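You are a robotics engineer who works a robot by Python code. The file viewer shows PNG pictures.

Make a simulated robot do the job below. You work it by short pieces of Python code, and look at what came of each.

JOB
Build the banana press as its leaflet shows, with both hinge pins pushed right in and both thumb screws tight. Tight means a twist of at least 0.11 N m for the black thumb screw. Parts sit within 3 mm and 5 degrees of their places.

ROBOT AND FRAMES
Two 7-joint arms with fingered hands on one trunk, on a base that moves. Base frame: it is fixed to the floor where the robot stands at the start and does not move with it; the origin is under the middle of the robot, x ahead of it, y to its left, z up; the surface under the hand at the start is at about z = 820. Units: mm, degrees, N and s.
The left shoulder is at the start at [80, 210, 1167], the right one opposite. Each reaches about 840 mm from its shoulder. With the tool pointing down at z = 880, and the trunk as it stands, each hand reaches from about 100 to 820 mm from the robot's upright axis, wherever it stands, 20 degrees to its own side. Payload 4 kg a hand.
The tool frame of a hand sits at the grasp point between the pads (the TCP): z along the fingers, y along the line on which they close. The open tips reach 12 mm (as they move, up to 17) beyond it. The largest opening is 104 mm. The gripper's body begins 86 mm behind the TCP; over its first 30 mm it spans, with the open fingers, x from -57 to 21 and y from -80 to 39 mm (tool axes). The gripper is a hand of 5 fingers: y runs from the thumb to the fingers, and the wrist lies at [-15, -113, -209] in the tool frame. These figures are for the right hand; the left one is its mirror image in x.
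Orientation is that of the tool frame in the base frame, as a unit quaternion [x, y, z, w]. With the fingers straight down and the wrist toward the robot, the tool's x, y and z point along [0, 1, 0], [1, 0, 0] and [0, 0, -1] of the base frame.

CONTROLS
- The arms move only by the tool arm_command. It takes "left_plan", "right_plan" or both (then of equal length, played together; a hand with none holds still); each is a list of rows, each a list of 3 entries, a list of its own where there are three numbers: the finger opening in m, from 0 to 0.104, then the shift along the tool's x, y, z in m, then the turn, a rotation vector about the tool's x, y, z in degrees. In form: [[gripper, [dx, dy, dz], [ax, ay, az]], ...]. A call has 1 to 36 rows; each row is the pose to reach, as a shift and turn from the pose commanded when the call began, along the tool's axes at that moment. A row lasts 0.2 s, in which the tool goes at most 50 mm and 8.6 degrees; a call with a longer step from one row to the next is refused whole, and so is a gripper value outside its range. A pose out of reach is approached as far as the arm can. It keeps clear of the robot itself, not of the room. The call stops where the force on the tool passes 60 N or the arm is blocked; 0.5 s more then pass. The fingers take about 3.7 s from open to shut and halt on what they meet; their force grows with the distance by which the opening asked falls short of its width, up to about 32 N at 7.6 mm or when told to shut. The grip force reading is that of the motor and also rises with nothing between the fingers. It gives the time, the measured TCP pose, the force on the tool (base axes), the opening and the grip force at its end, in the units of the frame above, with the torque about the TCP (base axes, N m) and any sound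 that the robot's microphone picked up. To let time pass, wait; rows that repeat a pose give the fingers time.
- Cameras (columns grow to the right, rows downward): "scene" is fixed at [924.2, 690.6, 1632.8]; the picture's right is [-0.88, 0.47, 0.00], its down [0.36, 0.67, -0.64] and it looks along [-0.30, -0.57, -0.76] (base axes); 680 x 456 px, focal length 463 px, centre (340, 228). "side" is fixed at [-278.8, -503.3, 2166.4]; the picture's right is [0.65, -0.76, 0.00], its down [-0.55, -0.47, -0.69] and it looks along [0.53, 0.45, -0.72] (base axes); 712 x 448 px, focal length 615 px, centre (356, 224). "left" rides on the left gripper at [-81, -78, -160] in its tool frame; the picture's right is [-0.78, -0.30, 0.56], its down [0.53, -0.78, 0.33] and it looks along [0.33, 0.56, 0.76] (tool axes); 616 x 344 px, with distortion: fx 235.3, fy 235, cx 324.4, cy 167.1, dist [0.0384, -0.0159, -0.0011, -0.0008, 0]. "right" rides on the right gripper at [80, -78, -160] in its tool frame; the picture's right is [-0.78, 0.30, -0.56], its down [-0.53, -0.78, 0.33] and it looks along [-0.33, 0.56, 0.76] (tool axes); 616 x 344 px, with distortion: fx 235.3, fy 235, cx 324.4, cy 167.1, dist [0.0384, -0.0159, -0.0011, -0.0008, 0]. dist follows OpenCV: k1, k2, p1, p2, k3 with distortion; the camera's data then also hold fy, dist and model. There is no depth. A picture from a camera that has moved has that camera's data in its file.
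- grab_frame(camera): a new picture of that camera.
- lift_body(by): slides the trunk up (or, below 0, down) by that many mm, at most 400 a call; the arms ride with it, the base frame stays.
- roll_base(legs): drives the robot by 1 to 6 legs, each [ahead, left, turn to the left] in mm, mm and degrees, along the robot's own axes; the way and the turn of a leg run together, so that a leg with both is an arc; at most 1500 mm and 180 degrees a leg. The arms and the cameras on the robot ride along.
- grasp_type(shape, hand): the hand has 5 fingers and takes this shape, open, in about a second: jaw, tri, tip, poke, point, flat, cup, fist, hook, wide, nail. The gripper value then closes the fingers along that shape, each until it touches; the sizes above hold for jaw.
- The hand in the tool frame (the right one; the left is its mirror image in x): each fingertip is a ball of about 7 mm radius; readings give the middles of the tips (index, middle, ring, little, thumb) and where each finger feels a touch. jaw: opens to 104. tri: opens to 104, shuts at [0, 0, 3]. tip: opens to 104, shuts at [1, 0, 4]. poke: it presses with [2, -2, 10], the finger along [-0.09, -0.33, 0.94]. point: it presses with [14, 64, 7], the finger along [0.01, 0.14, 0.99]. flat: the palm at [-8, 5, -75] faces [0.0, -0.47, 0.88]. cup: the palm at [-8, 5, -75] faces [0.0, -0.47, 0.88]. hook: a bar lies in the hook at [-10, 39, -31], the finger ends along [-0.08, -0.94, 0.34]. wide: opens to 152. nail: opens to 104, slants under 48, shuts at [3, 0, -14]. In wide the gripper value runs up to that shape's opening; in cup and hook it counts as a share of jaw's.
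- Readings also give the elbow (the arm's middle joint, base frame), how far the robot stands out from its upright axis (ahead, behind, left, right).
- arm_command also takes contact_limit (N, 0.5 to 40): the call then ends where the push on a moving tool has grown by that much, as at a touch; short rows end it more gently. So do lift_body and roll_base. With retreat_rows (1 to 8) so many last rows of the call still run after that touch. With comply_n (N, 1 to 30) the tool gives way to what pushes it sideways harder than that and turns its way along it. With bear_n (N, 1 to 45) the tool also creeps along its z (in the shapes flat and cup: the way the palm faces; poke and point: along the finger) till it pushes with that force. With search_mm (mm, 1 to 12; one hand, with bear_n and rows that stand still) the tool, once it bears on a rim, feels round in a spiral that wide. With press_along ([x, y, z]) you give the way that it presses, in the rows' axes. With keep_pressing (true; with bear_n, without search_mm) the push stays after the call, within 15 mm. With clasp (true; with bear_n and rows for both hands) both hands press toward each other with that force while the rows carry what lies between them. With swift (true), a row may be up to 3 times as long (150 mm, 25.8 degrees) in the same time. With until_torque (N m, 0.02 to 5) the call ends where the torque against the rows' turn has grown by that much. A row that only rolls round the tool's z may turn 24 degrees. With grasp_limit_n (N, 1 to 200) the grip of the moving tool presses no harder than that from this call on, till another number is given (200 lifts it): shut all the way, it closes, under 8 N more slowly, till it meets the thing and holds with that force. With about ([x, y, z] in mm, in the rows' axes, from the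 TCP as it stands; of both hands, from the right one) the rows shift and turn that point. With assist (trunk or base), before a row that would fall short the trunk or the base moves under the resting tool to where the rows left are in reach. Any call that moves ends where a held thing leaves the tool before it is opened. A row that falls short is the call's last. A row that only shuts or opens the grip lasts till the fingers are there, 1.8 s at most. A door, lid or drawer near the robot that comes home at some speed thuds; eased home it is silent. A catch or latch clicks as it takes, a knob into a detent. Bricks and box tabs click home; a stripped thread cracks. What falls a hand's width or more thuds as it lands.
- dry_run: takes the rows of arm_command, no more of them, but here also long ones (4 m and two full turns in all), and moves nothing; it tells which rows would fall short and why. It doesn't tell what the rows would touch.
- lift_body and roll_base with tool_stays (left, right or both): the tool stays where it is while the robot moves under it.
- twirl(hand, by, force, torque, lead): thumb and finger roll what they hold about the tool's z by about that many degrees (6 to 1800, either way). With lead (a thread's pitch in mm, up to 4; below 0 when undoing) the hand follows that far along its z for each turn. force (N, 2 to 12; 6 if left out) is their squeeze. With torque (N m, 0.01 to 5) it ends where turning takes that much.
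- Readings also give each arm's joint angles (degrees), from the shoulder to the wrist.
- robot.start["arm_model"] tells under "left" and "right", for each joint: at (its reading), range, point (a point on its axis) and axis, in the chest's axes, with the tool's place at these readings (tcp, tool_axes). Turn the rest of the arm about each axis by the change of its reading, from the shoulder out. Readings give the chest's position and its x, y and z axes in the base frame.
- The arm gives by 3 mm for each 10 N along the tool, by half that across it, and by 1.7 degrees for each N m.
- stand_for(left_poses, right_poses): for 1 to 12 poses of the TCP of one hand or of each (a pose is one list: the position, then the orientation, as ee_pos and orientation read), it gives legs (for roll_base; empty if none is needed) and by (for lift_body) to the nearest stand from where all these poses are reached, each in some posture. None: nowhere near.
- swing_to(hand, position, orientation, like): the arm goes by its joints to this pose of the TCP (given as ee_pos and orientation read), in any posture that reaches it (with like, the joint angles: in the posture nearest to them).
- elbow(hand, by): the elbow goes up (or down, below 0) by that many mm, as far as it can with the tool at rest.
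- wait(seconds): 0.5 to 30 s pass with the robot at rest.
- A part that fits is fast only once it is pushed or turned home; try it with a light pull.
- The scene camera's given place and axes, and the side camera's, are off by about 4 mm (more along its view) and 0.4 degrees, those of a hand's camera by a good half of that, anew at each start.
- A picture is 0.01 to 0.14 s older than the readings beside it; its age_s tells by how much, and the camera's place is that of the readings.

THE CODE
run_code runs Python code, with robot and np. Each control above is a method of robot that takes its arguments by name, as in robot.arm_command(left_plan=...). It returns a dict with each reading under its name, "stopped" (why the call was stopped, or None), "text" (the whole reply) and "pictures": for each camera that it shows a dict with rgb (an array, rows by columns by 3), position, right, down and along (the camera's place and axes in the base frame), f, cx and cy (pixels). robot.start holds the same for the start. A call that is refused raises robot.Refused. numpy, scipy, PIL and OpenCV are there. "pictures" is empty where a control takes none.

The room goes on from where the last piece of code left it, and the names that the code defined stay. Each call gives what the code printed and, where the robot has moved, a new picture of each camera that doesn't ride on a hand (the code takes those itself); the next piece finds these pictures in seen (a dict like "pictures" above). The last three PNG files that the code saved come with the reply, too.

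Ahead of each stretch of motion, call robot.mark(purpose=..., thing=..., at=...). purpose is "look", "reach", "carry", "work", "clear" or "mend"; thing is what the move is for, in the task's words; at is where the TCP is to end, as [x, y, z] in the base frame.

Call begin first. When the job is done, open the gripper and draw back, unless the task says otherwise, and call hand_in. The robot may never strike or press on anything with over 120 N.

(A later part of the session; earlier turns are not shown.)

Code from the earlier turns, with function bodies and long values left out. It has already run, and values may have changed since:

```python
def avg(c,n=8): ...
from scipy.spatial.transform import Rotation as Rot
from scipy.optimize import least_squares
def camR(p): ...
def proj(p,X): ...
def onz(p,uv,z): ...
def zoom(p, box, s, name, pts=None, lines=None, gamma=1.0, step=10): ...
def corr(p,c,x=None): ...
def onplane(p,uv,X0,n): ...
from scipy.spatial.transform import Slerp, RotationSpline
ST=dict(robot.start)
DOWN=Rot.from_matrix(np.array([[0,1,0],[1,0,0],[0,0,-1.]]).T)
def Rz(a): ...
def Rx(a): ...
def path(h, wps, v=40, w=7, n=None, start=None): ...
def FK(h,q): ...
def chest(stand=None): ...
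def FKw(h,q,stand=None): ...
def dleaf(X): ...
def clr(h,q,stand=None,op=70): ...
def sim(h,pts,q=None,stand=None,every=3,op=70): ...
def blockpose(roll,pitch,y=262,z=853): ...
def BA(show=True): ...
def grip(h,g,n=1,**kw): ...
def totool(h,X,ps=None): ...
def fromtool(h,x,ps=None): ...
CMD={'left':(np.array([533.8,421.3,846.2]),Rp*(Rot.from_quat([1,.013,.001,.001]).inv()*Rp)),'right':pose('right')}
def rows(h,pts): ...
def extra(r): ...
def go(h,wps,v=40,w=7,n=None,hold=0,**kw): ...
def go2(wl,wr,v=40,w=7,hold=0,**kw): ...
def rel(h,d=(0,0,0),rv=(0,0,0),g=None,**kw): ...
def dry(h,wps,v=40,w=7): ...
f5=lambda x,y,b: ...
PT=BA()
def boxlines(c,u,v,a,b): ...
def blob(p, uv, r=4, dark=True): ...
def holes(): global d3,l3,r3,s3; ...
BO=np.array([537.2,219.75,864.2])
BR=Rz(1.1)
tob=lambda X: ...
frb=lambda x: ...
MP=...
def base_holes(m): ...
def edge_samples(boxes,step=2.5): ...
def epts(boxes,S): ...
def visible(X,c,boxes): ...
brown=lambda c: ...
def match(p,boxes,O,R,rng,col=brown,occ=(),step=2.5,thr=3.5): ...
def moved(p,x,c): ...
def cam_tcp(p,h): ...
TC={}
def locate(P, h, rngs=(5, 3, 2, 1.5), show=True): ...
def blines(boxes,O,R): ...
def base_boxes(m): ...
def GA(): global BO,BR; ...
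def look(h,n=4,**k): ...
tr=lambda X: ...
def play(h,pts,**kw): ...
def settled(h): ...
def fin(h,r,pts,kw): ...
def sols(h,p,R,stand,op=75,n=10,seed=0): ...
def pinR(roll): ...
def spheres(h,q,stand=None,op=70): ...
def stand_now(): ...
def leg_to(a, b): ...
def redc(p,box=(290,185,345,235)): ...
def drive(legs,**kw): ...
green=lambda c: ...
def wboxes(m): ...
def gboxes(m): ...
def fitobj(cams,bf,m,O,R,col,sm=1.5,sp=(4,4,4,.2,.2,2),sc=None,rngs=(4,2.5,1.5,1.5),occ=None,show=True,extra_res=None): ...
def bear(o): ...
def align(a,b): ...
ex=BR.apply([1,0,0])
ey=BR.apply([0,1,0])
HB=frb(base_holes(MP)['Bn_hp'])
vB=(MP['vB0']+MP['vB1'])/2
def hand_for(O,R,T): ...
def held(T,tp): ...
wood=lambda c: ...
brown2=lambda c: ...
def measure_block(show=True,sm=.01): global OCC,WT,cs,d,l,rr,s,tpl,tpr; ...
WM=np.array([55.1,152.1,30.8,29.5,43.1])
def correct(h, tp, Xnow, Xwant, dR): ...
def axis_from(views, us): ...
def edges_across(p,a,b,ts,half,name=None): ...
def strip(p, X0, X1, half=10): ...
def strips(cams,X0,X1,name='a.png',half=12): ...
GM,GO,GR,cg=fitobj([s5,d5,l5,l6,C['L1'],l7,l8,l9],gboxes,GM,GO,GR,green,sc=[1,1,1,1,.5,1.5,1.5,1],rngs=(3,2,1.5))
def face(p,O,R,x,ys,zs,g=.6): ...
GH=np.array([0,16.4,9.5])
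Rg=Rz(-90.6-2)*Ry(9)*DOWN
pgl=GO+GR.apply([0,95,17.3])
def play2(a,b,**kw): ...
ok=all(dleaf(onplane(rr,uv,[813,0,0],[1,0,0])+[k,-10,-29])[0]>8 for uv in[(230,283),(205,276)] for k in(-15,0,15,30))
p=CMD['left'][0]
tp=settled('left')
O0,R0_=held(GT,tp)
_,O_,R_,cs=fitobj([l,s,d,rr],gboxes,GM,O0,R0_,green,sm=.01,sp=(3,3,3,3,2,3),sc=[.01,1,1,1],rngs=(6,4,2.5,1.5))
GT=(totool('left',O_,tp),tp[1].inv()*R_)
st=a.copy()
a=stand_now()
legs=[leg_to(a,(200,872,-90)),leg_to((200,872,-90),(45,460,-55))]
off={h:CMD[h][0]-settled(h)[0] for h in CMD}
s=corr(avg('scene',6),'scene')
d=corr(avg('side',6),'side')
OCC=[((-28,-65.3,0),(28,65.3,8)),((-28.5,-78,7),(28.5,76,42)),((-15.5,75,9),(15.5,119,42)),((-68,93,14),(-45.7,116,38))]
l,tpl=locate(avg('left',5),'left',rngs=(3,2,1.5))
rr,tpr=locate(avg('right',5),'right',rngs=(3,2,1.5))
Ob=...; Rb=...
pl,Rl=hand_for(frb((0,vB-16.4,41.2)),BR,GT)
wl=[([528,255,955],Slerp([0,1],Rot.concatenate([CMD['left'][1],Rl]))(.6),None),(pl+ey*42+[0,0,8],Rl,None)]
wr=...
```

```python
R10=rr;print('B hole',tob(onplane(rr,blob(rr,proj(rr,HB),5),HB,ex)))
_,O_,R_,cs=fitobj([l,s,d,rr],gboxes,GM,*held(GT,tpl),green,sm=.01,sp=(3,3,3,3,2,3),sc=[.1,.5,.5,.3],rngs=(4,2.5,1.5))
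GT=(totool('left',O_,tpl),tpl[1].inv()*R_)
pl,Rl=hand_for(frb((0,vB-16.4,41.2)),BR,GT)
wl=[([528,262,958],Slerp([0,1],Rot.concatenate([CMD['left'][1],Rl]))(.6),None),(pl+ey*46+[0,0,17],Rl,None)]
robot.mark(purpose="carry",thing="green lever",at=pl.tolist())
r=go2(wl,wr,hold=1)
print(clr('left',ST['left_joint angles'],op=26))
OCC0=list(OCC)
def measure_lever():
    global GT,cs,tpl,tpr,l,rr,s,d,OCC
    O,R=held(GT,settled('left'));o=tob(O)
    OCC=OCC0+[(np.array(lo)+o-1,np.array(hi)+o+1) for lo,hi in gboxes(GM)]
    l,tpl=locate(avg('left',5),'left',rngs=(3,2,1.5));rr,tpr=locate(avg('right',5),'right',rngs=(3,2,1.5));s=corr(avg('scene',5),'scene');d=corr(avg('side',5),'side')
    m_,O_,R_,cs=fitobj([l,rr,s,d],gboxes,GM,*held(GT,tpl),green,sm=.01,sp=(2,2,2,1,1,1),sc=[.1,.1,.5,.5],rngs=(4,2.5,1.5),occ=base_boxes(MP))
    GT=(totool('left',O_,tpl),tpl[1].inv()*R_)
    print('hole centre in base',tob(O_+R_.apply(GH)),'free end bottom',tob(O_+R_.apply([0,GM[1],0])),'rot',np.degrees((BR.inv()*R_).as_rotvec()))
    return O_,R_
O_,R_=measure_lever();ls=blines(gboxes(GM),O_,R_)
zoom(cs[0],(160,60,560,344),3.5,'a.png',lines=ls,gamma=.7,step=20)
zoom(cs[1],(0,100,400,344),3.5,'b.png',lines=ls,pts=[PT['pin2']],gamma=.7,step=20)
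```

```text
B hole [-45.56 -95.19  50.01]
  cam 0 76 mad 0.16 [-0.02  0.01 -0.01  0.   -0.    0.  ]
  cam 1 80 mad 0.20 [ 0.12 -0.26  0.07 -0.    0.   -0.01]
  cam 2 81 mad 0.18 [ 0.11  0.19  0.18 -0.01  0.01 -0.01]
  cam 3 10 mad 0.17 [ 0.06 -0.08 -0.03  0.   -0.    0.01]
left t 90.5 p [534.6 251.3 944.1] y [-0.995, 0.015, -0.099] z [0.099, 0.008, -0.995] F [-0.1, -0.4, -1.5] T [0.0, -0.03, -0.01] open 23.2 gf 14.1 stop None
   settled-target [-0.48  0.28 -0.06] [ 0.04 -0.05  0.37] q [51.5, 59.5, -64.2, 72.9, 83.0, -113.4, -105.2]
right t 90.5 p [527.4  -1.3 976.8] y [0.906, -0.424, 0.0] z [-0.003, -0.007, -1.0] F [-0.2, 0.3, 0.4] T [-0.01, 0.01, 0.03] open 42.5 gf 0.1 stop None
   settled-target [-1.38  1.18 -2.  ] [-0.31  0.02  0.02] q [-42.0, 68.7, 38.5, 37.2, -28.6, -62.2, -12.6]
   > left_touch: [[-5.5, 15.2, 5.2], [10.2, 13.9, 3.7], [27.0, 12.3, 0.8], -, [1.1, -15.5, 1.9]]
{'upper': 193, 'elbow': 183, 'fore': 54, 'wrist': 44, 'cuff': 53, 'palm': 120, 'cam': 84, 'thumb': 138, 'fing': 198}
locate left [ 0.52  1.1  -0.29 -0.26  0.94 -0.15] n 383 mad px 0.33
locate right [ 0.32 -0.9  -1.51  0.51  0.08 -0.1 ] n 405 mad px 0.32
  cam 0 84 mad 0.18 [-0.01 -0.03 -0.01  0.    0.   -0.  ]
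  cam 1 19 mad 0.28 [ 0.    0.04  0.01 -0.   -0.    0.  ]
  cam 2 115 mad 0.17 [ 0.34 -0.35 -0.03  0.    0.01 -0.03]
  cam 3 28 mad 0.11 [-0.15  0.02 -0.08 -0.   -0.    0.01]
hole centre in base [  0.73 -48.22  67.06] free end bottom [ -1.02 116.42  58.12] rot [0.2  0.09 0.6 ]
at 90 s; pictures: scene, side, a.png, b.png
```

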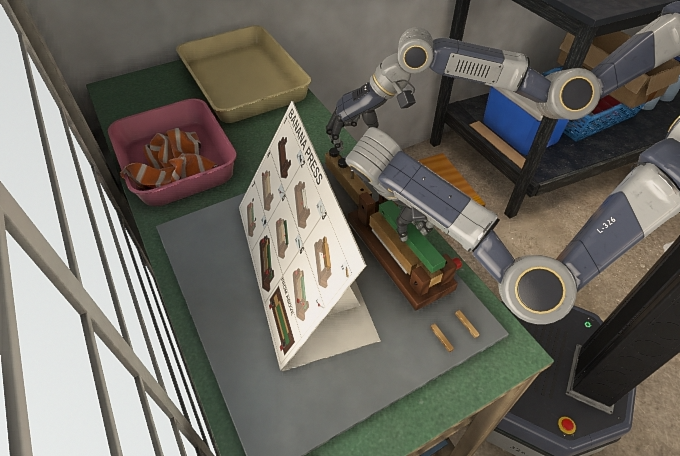

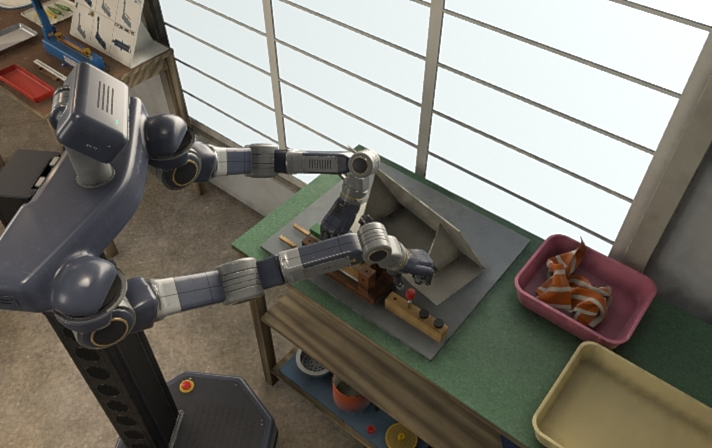

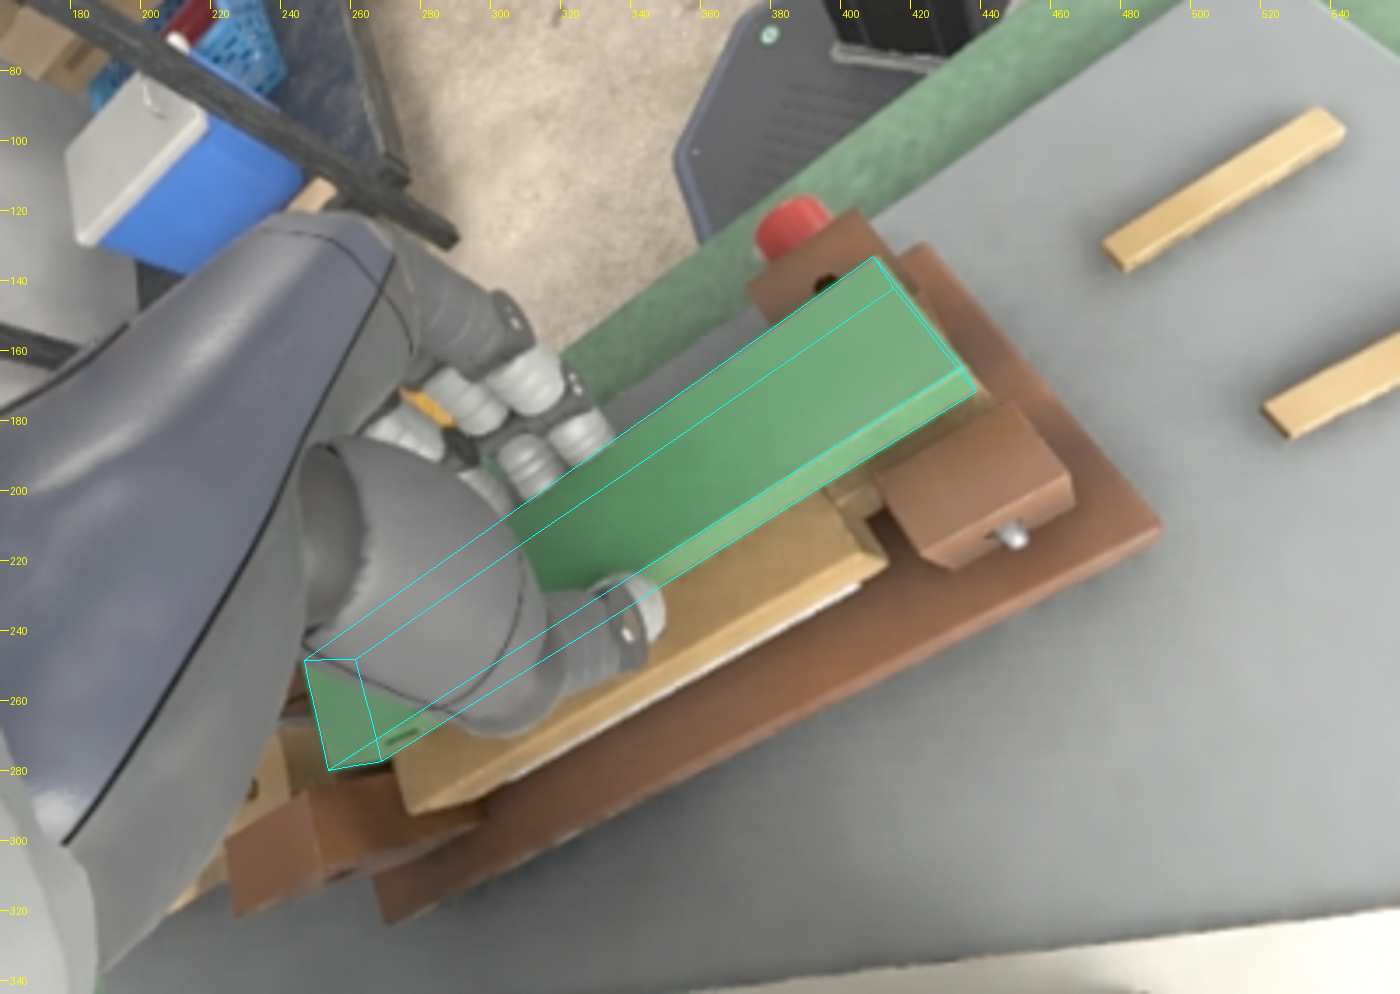

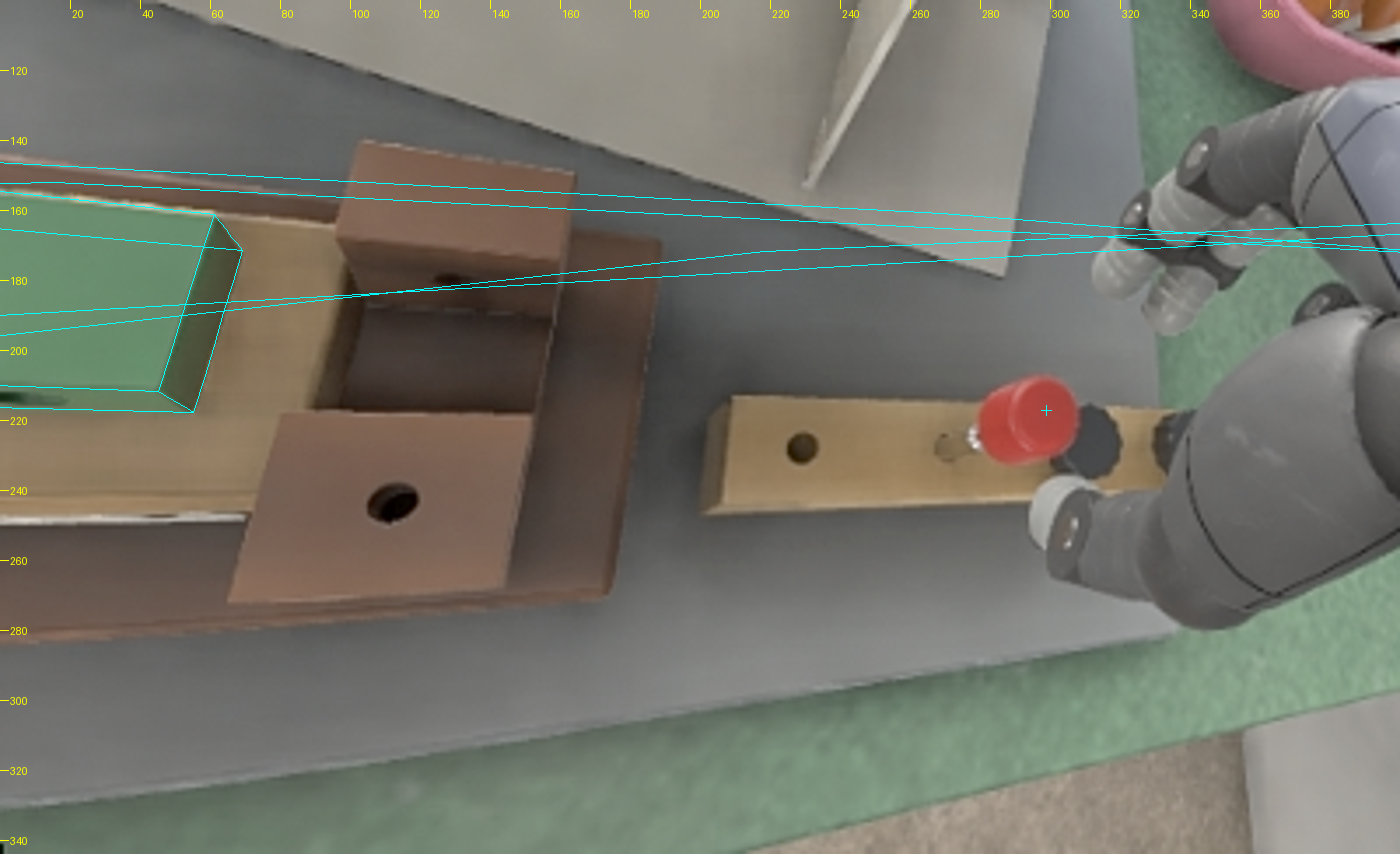

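```python
f=lambda x,y:(x/3.5,100+y/3.5)
for nm,uv,z in[('lever far',f(214,213),76.6),('lever near',f(159,391),76.6),('far post',f(337,238),72.2),('near post',f(283,410),72.2)]: print(nm,tob(onz(rr,uv,BO[2]+z)))
HB=frb((MP['un0'],-95.3,50.3))
Xh=O_+R_.apply(GH);dR=BR*R_.inv()
a=correct('left',tpl,Xh,frb((0,-57,58)),dR);c=correct('left',tpl,Xh,frb((0,-95.3,50.6)),dR)
r=go('left',[(*a,None),(*c,None)],v=4.6,contact_limit=3)
print(clr('left',ST['left_joint angles'],op=26))
O_,R_=measure_lever()
def blines2(boxes,O,R,p):
    L=[]
    for a,b in blines(boxes,O,R):
        for t in np.arange(0,1,.1):
            X=a+(b-a)*t;Y=a+(b-a)*(t+.1)
            if all((Z-p['position'])@p['along']>.5*np.linalg.norm(Z-p['position']) for Z in(X,Y)): L.append((X,Y))
    return L
zoom(cs[0],(160,60,560,344),3.5,'a.png',lines=blines2(gboxes(GM),O_,R_,cs[0]),gamma=.7,step=20)
zoom(cs[1],(0,130,340,290),4.5,'b.png',lines=blines2(gboxes(GM),O_,R_,cs[1]),pts=[PT['pin2']],gamma=.7,step=20)
```

```text
lever far [ 16.02 -64.5   76.68]
lever near [-13.88 -64.91  76.66]
far post [ 15.26 -79.24  72.29]
near post [-15.69 -78.55  72.27]
left t 93.5 p [534.5 204.9 926.6] y [-0.994, 0.023, -0.104] z [0.105, 0.002, -0.995] F [-0.1, 0.6, -1.4] T [0.0, 0.05, 0.02] open 23.1 gf 14.2 stop None
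   settled-target [-1.1  -0.12 -0.71] [ 0.01 -0.1   0.56] q [45.1, 66.7, -74.1, 63.2, 91.5, -103.1, -107.0]
   > left_touch: [[-6.4, 15.4, 5.1], [11.7, 13.0, 5.0], [26.9, 12.7, 1.0], -, [0.2, -15.9, 1.9]]
{'upper': 162, 'elbow': 152, 'fore': 37, 'wrist': 27, 'cuff': 38, 'palm': 118, 'cam': 71, 'thumb': 139, 'fing': 197}
locate left [-0.1   1.37  0.53  0.12  0.37 -0.19] n 452 mad px 0.38
locate right [ 0.37 -0.16 -1.59  0.05  0.34 -0.24] n 293 mad px 0.25
  cam 0 66 mad 0.16 [ 0.01 -0.02 -0.01 -0.    0.    0.  ]
  cam 1 35 mad 0.24 [-0.02  0.03 -0.   -0.   -0.   -0.  ]
  cam 2 96 mad 0.16 [-0.   -0.45  0.26  0.02 -0.    0.01]
  cam 3 27 mad 0.33 [ 0.04  0.12  0.07 -0.01 -0.   -0.  ]
hole centre in base [ -0.49 -94.61  50.71] free end bottom [-1.36 70.01 41.3 ] rot [ 0.03 -0.73  0.34]
at 94 s; pictures: scene, side, a.png, b.png
```

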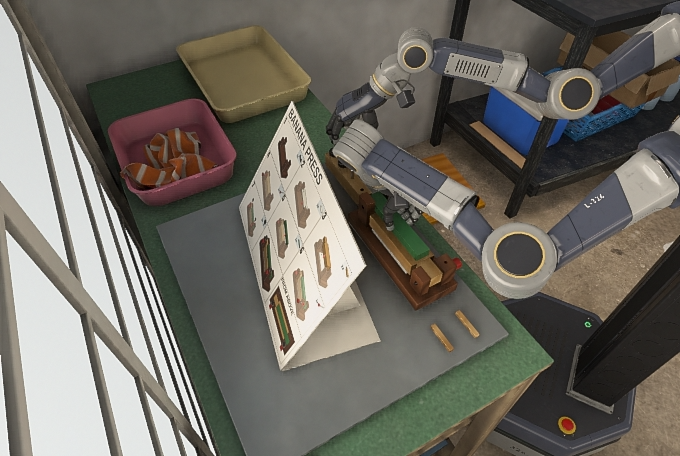

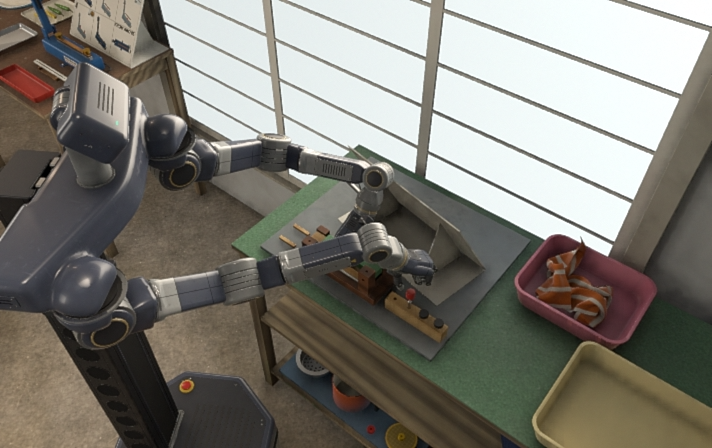

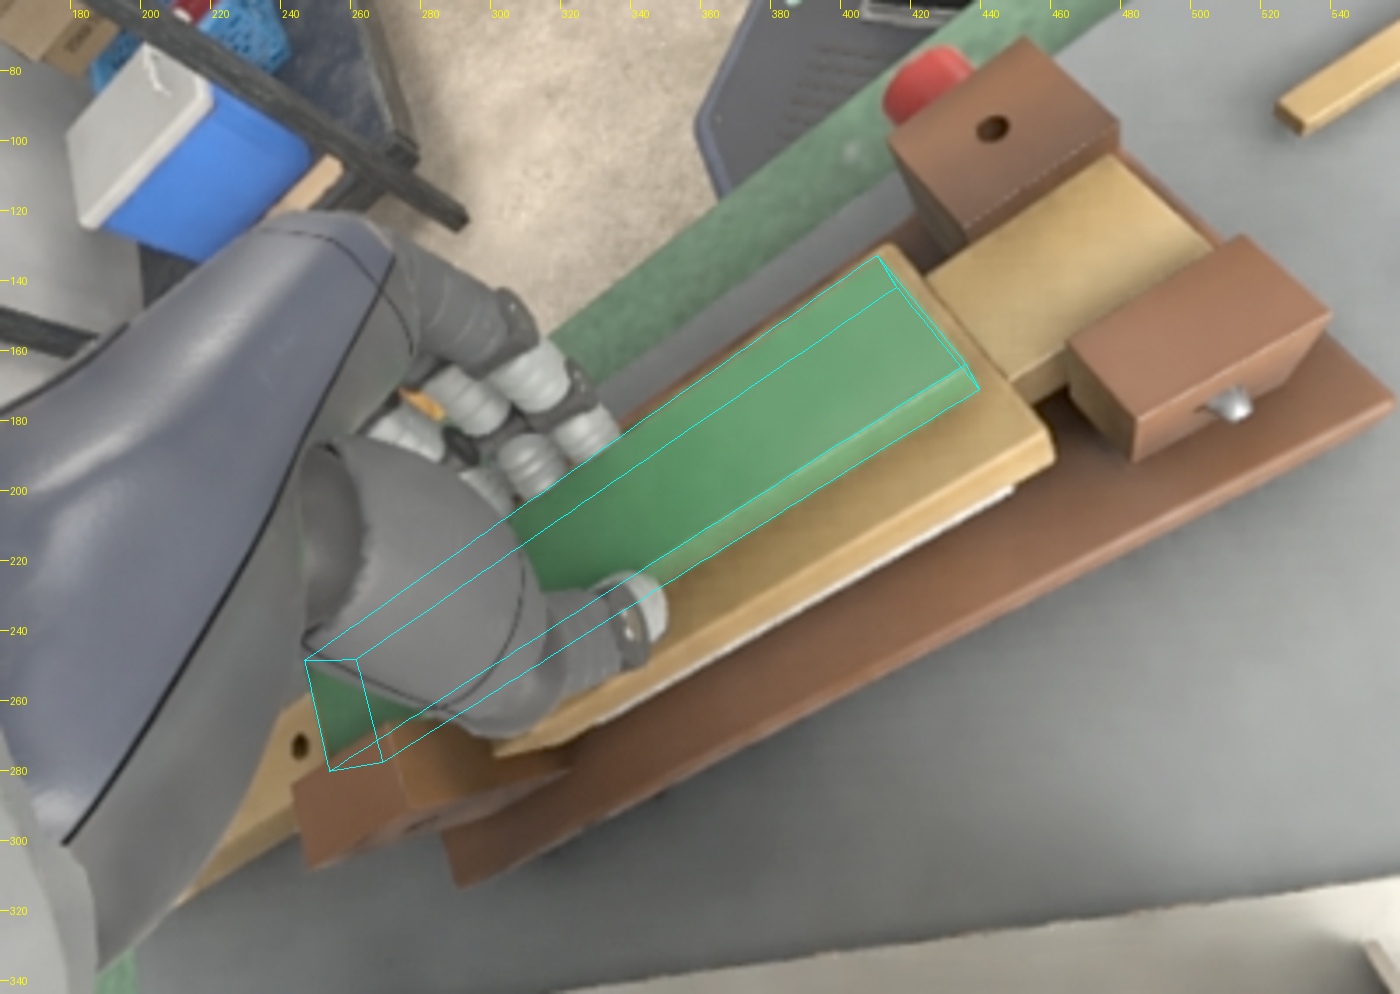

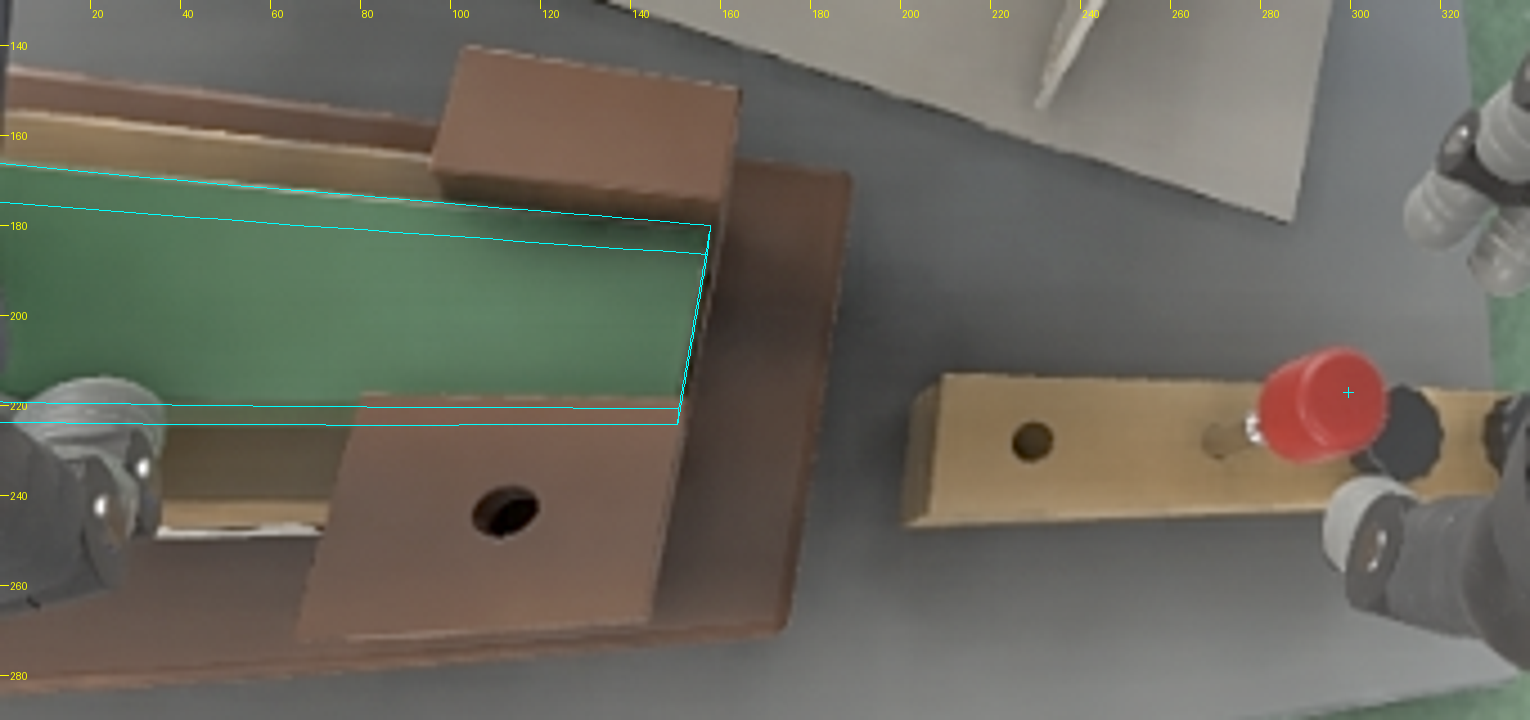

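```python
Xp=onz(rr,(298.2,218.1),938.6);print(Xp,tpr[0],CMD['right'][0]);rq5=rr
off=CMD['right'][0]-tpr[0]
robot.mark(purpose="reach",thing="second hinge pin",at=(Xp+[0,0,-5.5]).tolist())
r=go('right',[(Xp+off+[0,0,-6],None,.034)],v=18)
q,tp=look('right',rngs=(3,2,1.5))
r=grip('right',0.0,2,grasp_limit_n=12)
q,tp=look('right',rngs=(3,2,1.5))
zoom(q,(240,160,360,260),8,'a.png',pts=[Xp],gamma=.7)
```

```text
[526.96  -0.59 938.6 ] [526.96  -1.07 974.93] [527.85  -2.07 978.66]
right t 95.5 p [526.5  -2.3 934.2] y [0.906, -0.424, -0.0] z [-0.002, -0.004, -1.0] F [0.3, -0.4, -1.1] T [-0.02, -0.02, -0.01] open 34.9 gf 0.0 stop None
   settled-target [-0.89 -0.87 -1.8 ] [-0.22  0.11 -0.  ] q [-41.0, 65.8, 38.5, 34.1, -27.5, -56.9, -12.3]
   > left_touch: [[-5.9, 15.2, 4.9], [10.3, 13.7, 4.9], [27.0, 11.4, 0.6], -, [-1.2, -15.8, 2.7]]
locate right [-0.41 -0.08 -1.01  0.6  -0.02 -0.07] n 299 mad px 0.27
tcp [526.55  -2.53 933.52] in base [ -14.42 -222.22   68.27] cmd-true [1.3  0.94 2.81] [-0.39 -0.09  0.07]
right t 97.4 p [526.7  -2.2 934.3] y [0.906, -0.424, -0.0] z [-0.002, -0.004, -1.0] F [-0.5, 0.1, 0.4] T [-0.01, -0.02, -0.02] open 13.3 gf 8.6 stop None
[[8.0, 12.5, 4.8], [-9.2, 11.8, 4.1], [-25.9, -7.3, -62.2], [-35.8, -6.9, -66.8], [-0.7, -16.4, 2.6]] ['left_touch: [[-6.0, 14.5, 4.2], [10.1, 13.8, 5.0], [27.6, 12.7, 1.0], -, [-0.1, -16.4, 3.1]]', 'right_touch: [[5.9, 7.5, 4.5], [-6.2, 7.4, 3.7], -, -, [-0.2, -10.7, 2.8]]']
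locate right [-0.36  0.18 -1.24  0.43  0.11 -0.08] n 284 mad px 0.32
tcp [526.86  -2.16 933.5 ] in base [ -14.11 -221.86   68.24] cmd-true [0.99 0.57 2.83] [-0.22 -0.21  0.07]
at 97 s; pictures: scene, side, a.png
```

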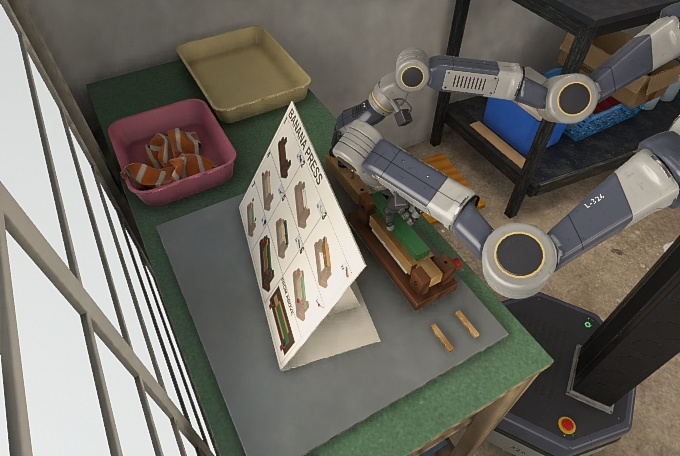

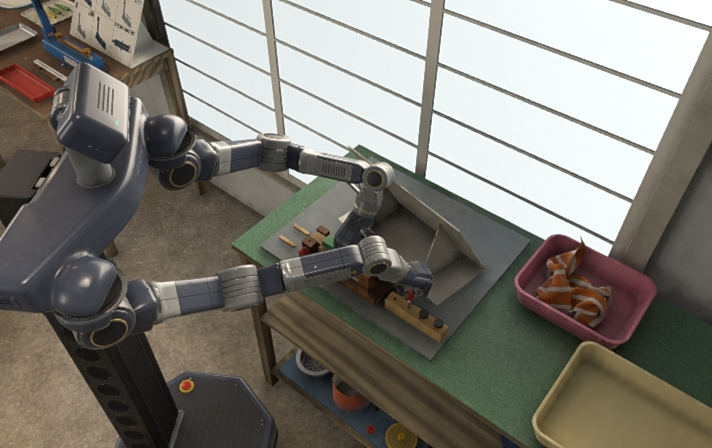

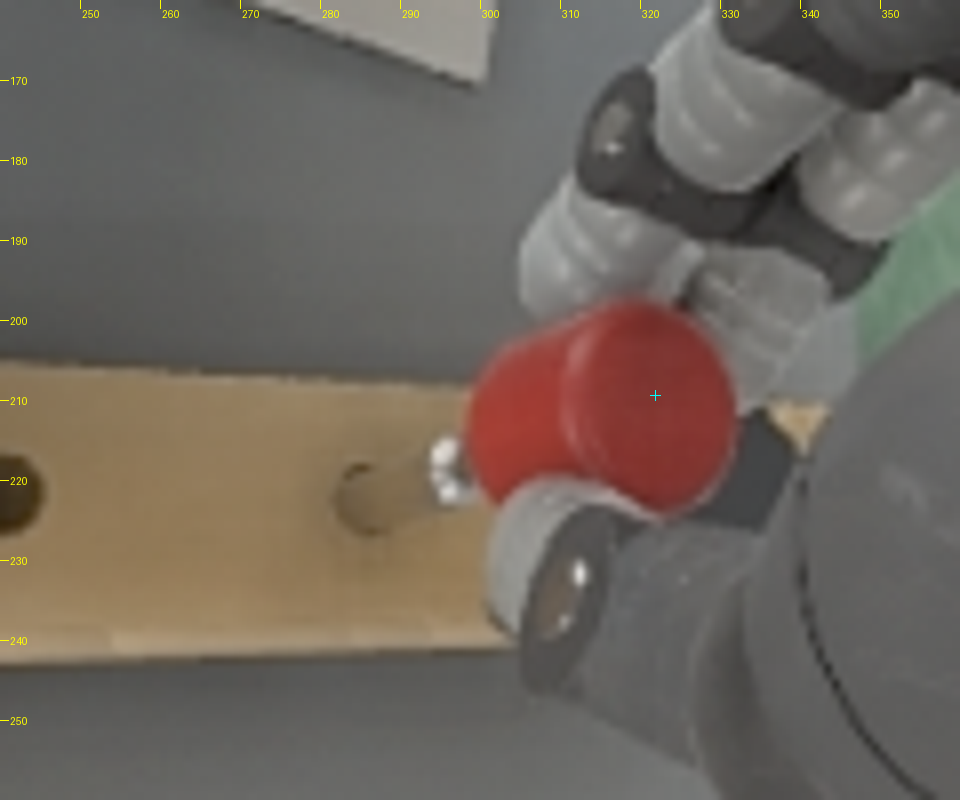

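```python
p,R=CMD['right'];Rr=pinR(70)
PTIP=np.array([-3,-1,103.]);PH=np.array([-1,-1,16.5])
pr=HB-ex*16-Rr.apply(PTIP);sl=Slerp([0,1],Rot.concatenate([R,Rr]))
up=path('right',[(p+[0,0,56],None,None)],v=14,start=CMD['right'])
rest=path('right',[([470,20,1000],sl(.25),None),([385,95,950],sl(.8),None),(pr,Rr,None)],start=up[-1][:2])
pts=up[:-1]+rest
print(len(pts),robot.dry_run(right_plan=rows('right',pts))['text']);sim('right',pts,every=4,op=20)
print([np.round(p+R.apply(PTIP)).astype(int).tolist() for p,R,g in pts[::2]])
robot.mark(purpose="carry",thing="second hinge pin",at=(pr+ex*102).tolist())
r=play('right',pts+[pts[-1]]);print(ST['right_fingertips'])
O_,R_=measure_lever()
strips([cs[1],s,d],HB-ex*130,HB+ex*20,half=15)
zoom(cs[1],(200,150,360,290),8,'b.png',lines=blines2(gboxes(GM),O_,R_,cs[1]),pts=[HB,fromtool('right',PTIP,tpr)],gamma=.7)
```

```text
22 every row is in reach
right fingertips at the last pose, as now bent (base frame): [[377.0, 113.0, 931.0], [377.0, 107.0, 914.0], [311.0, 118.0, 892.0], [306.0, 114.0, 882.0], [376.0, 137.0, 912.0]]
0 [528.  -2. 941.] q [-40.  67.  38.  33. -27. -57. -12.] err 0.0 elb [ 180.  213. 1116.] palm 105
4 [528.  -2. 989.] q [-40.  69.  33.  36. -25. -64. -11.] err 0.0 elb [ 185.  209. 1128.] palm 83
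8 [ 479.   15. 1000.] q [-48.  51.  40.  71.  -7. -67. -12.] err 0.0 elb [ 141.  254. 1049.] fing 143
12 [429.  48. 989.] q [-60.  27.  49.  92.  18. -50.  -2.] err 0.0 elb [ 39. 296. 975.] fing 215
16 [390.  87. 957.] q [-72.  -2.  42.  92.  35.  -5.  21.] err 0.0 elb [-108.  279.  950.] fing 281
20 [375. 119. 922.] q [-75.  -4.  29.  75.  40.  37.  36.] err 0.0 elb [-124.  269.  951.] fing 320
21 [374. 122. 919.] q [-75.  -4.  29.  73.  40.  40.  37.] err 0.0 elb [-121.  269.  951.] fing 323
[[526, -4, 838], [526, -4, 862], [526, -4, 886], [519, 6, 894], [508, 25, 901], [502, 44, 908], [495, 64, 911], [489, 84, 913], [483, 100, 915], [480, 113, 917], [477, 122, 916]]
right t 103.5 p [370.4 121.8 918.1] y [0.018, -0.937, 0.349] z [1.0, 0.018, -0.003] F [0.3, 0.5, 0.2] T [0.02, 0.01, -0.02] open 12.6 gf 8.0 stop None
   settled-target [-2.08 -1.39 -1.12] [-0.4   0.03 -0.18] q [-36.6, -3.8, -6.2, 73.6, 34.2, 38.4, 40.3]
   > left_touch: [[-5.7, 15.1, 5.0], [9.8, 13.9, 5.1], [27.4, 13.5, 0.9], -, [0.1, -16.2, 3.2]]
   > right_touch: [[6.1, 7.4, 3.9], [-6.6, 8.3, 3.9], -, -, [-0.1, -11.2, 2.7]]
[[8.0, 12.5, 4.8], [-9.2, 11.8, 4.1], [-24.8, -3.8, -64.8], [-37.0, -4.3, -69.8], [-0.5, -16.4, 3.3]]
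locate left [ 0.7   0.06  0.6   0.08  0.4  -0.21] n 451 mad px 0.38
locate right [-3.03  1.59 -5.3  -0.4  -2.16  0.38] n 210 mad px 0.24
  cam 0 69 mad 0.18 [ 0.01  0.   -0.   -0.    0.   -0.  ]
  cam 1 42 mad 1.01 [-0. -0. -0.  0. -0. -0.]
  cam 2 97 mad 0.14 [-0.04 -0.36  0.22  0.02 -0.   -0.  ]
  cam 3 69 mad 0.24 [-0.26  0.25 -0.05 -0.01 -0.    0.  ]
hole centre in base [ -0.1  -95.01  51.22] free end bottom [-2.29 69.52 40.66] rot [-0.37 -0.05  0.77]
down in strip = [ 0.   -0.35  0.94]
down in strip = [ 0.   -0.79  0.62]
down in strip = [-0.   -0.9  -0.44]
at 104 s; pictures: scene, side, a.png, b.png
```

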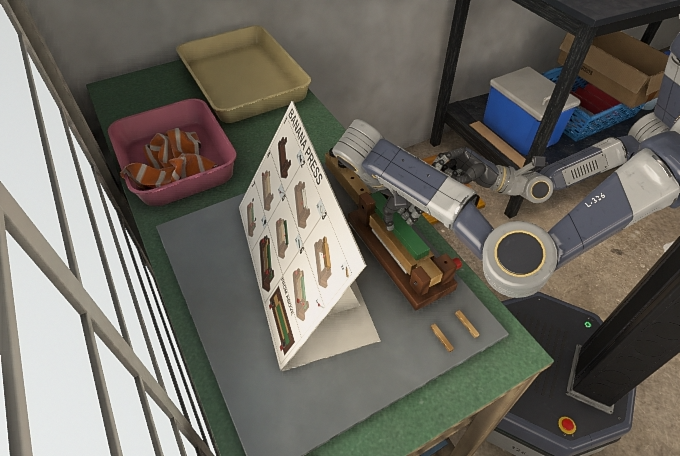

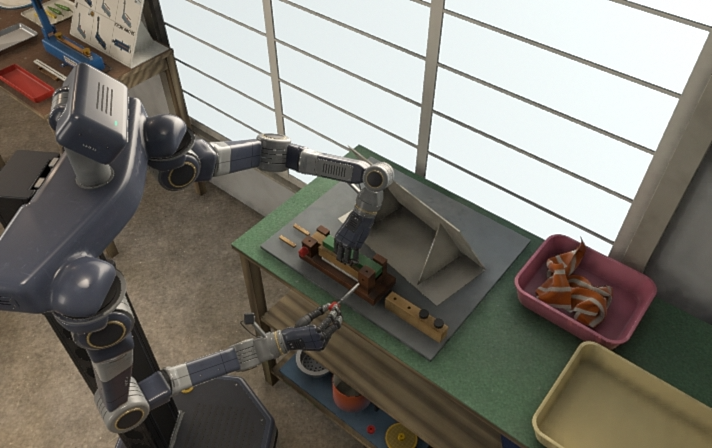

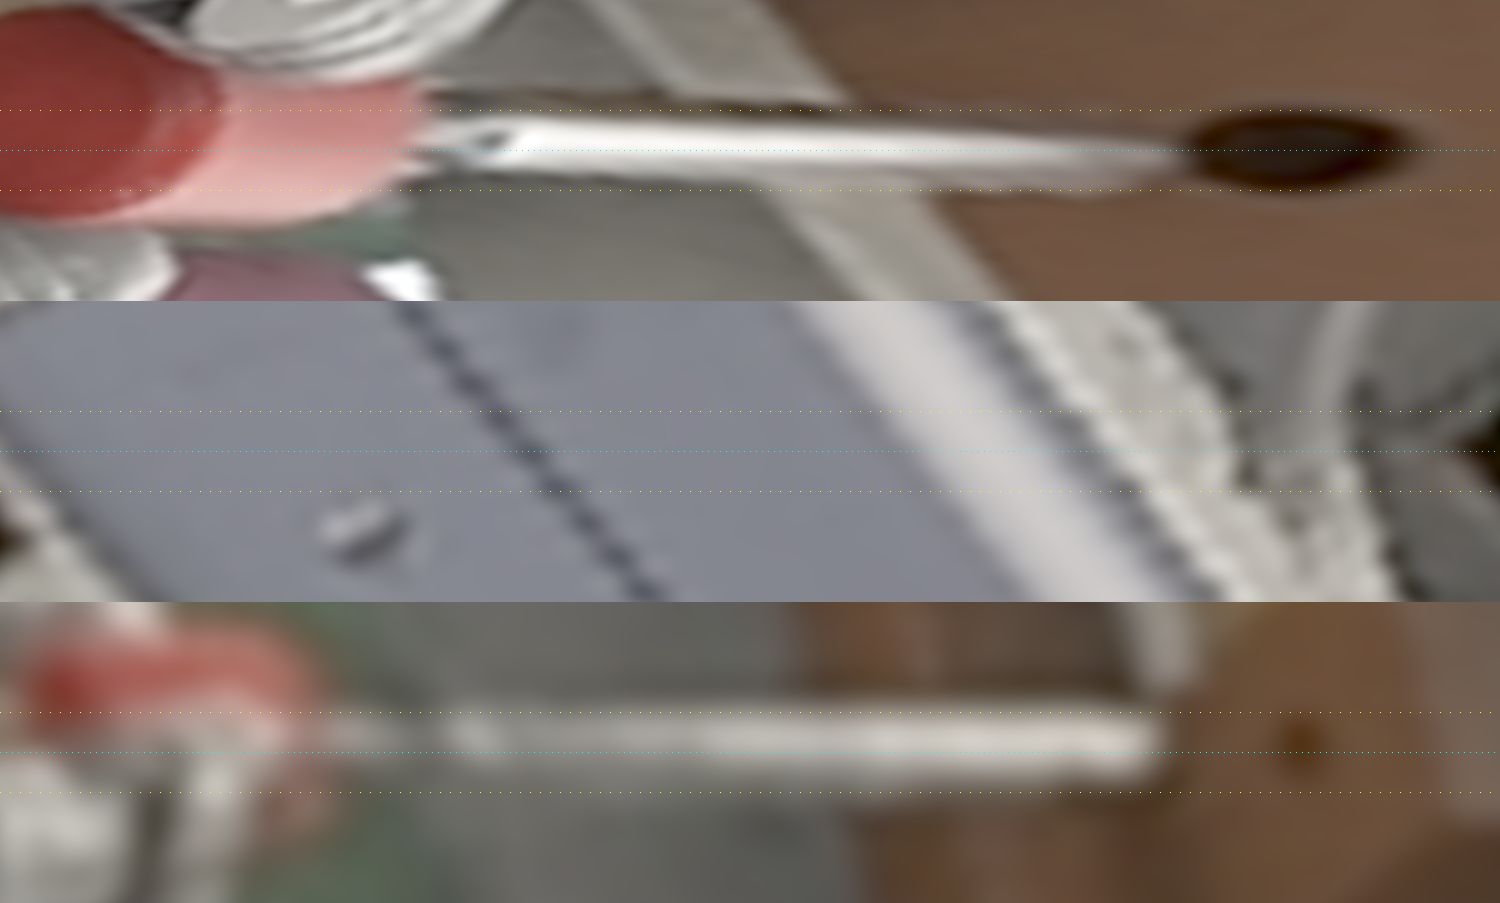

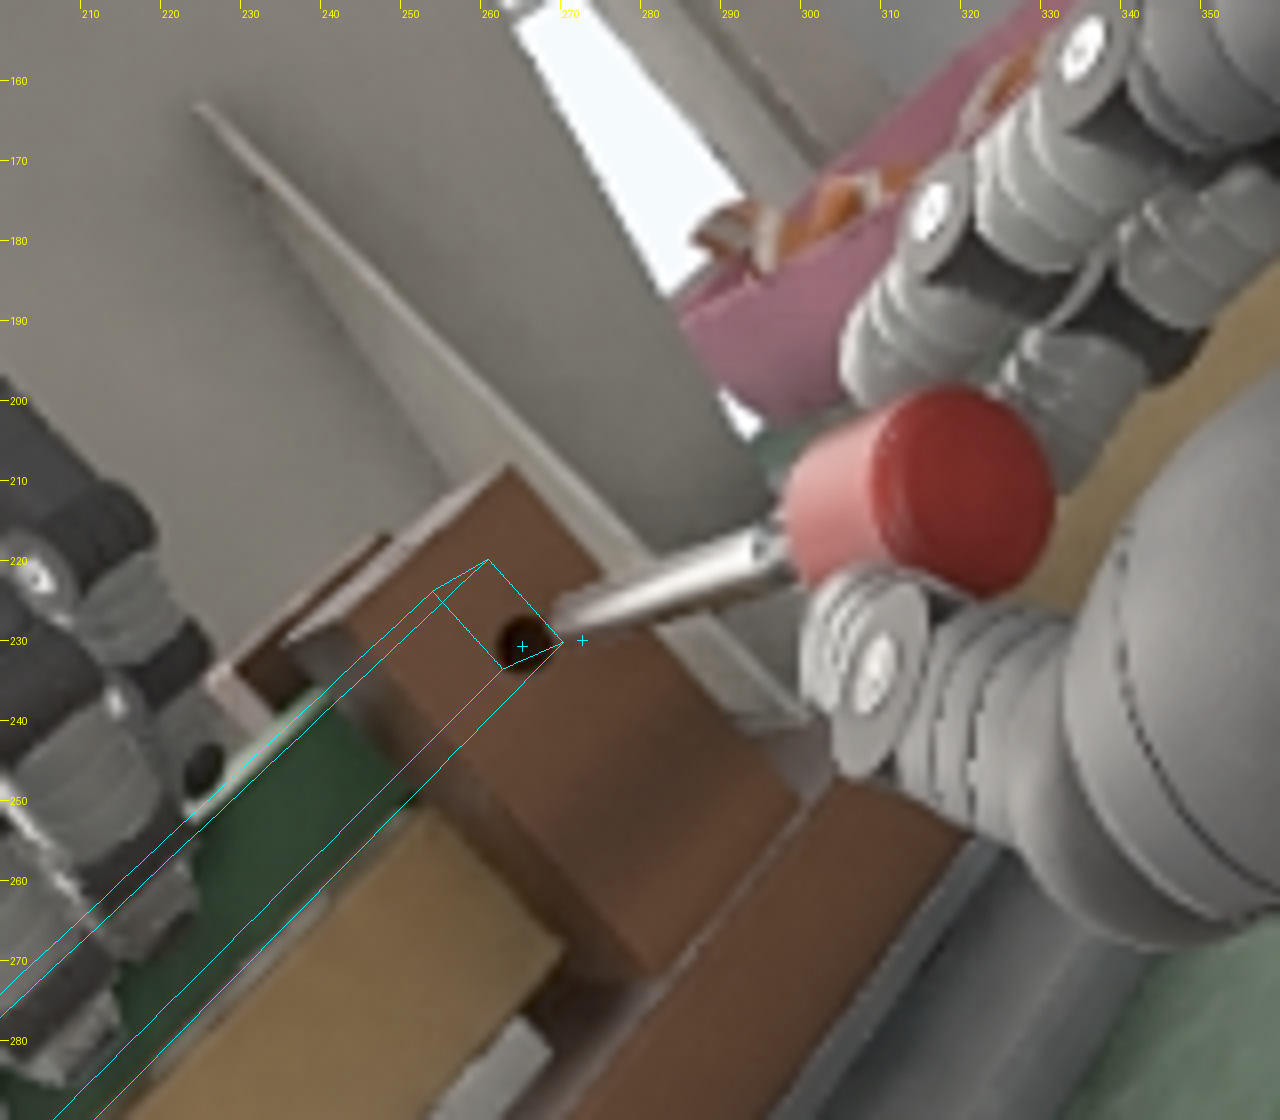

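```python
def locate(P,h,rngs=(4,2.5,1.5),show=True):
    p=corr(P,h);c=cam_tcp(P,h);x=np.zeros(6);sg=np.array([1.1,1.1,1.1,.25,.25,.25])
    for rng in rngs:
        S,uv,n=match(moved(p,x,c),base_boxes(MP),BO,BR,rng,occ=OCC);X=frb(epts(base_boxes(MP),S))
        def f(x):
            e=((proj(moved(p,x,c),X)-uv)*n).sum(1)/(rng*.25);return np.r_[np.sign(e)*np.sqrt(np.log1p(e**2))*.6,x/sg]
        x=least_squares(f,x).x
    if show: print('locate',h,x,'n',len(S),'mad px %.2f'%np.median(np.abs(((proj(moved(p,x,c),X)-uv)*n).sum(1))))
    Rt=Rot.from_rotvec(np.radians(x[3:]))*Rot.from_matrix(camR(P).T@TC[h][1])
    return moved(p,x,c),(c+x[:3],Rt)
O_,R_=measure_lever()
strips([cs[1],d],HB-ex*130,HB+ex*20,half=15)
zoom(cs[1],(160,190,330,344),7,'b.png',lines=blines2(gboxes(GM),O_,R_,cs[1])+blines2(base_boxes(MP)[2:4],BO,BR,cs[1]),pts=[HB],gamma=.7)
```

```text
locate left [ 0.68  0.04  0.59  0.11  0.28 -0.21] n 449 mad px 0.37
locate right [-0.99  1.29 -1.08 -0.22 -0.12  0.25] n 199 mad px 0.23
  cam 0 68 mad 0.15 [ 0.01  0.   -0.01  0.    0.    0.  ]
  cam 1 30 mad 0.35 [ 0.    0.    0.01 -0.    0.    0.  ]
  cam 2 97 mad 0.15 [-0.01 -0.31  0.17  0.01 -0.   -0.01]
  cam 3 71 mad 0.22 [-0.33  0.23 -0.1  -0.01 -0.    0.  ]
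hole centre in base [ -0.17 -95.03  50.99] free end bottom [-2.28 69.51 40.46] rot [-0.36 -0.38  0.76]
down in strip = [ 0.   -0.43  0.9 ]
down in strip = [-0.   -0.9  -0.44]
at 104 s; pictures: a.png, b.png
```

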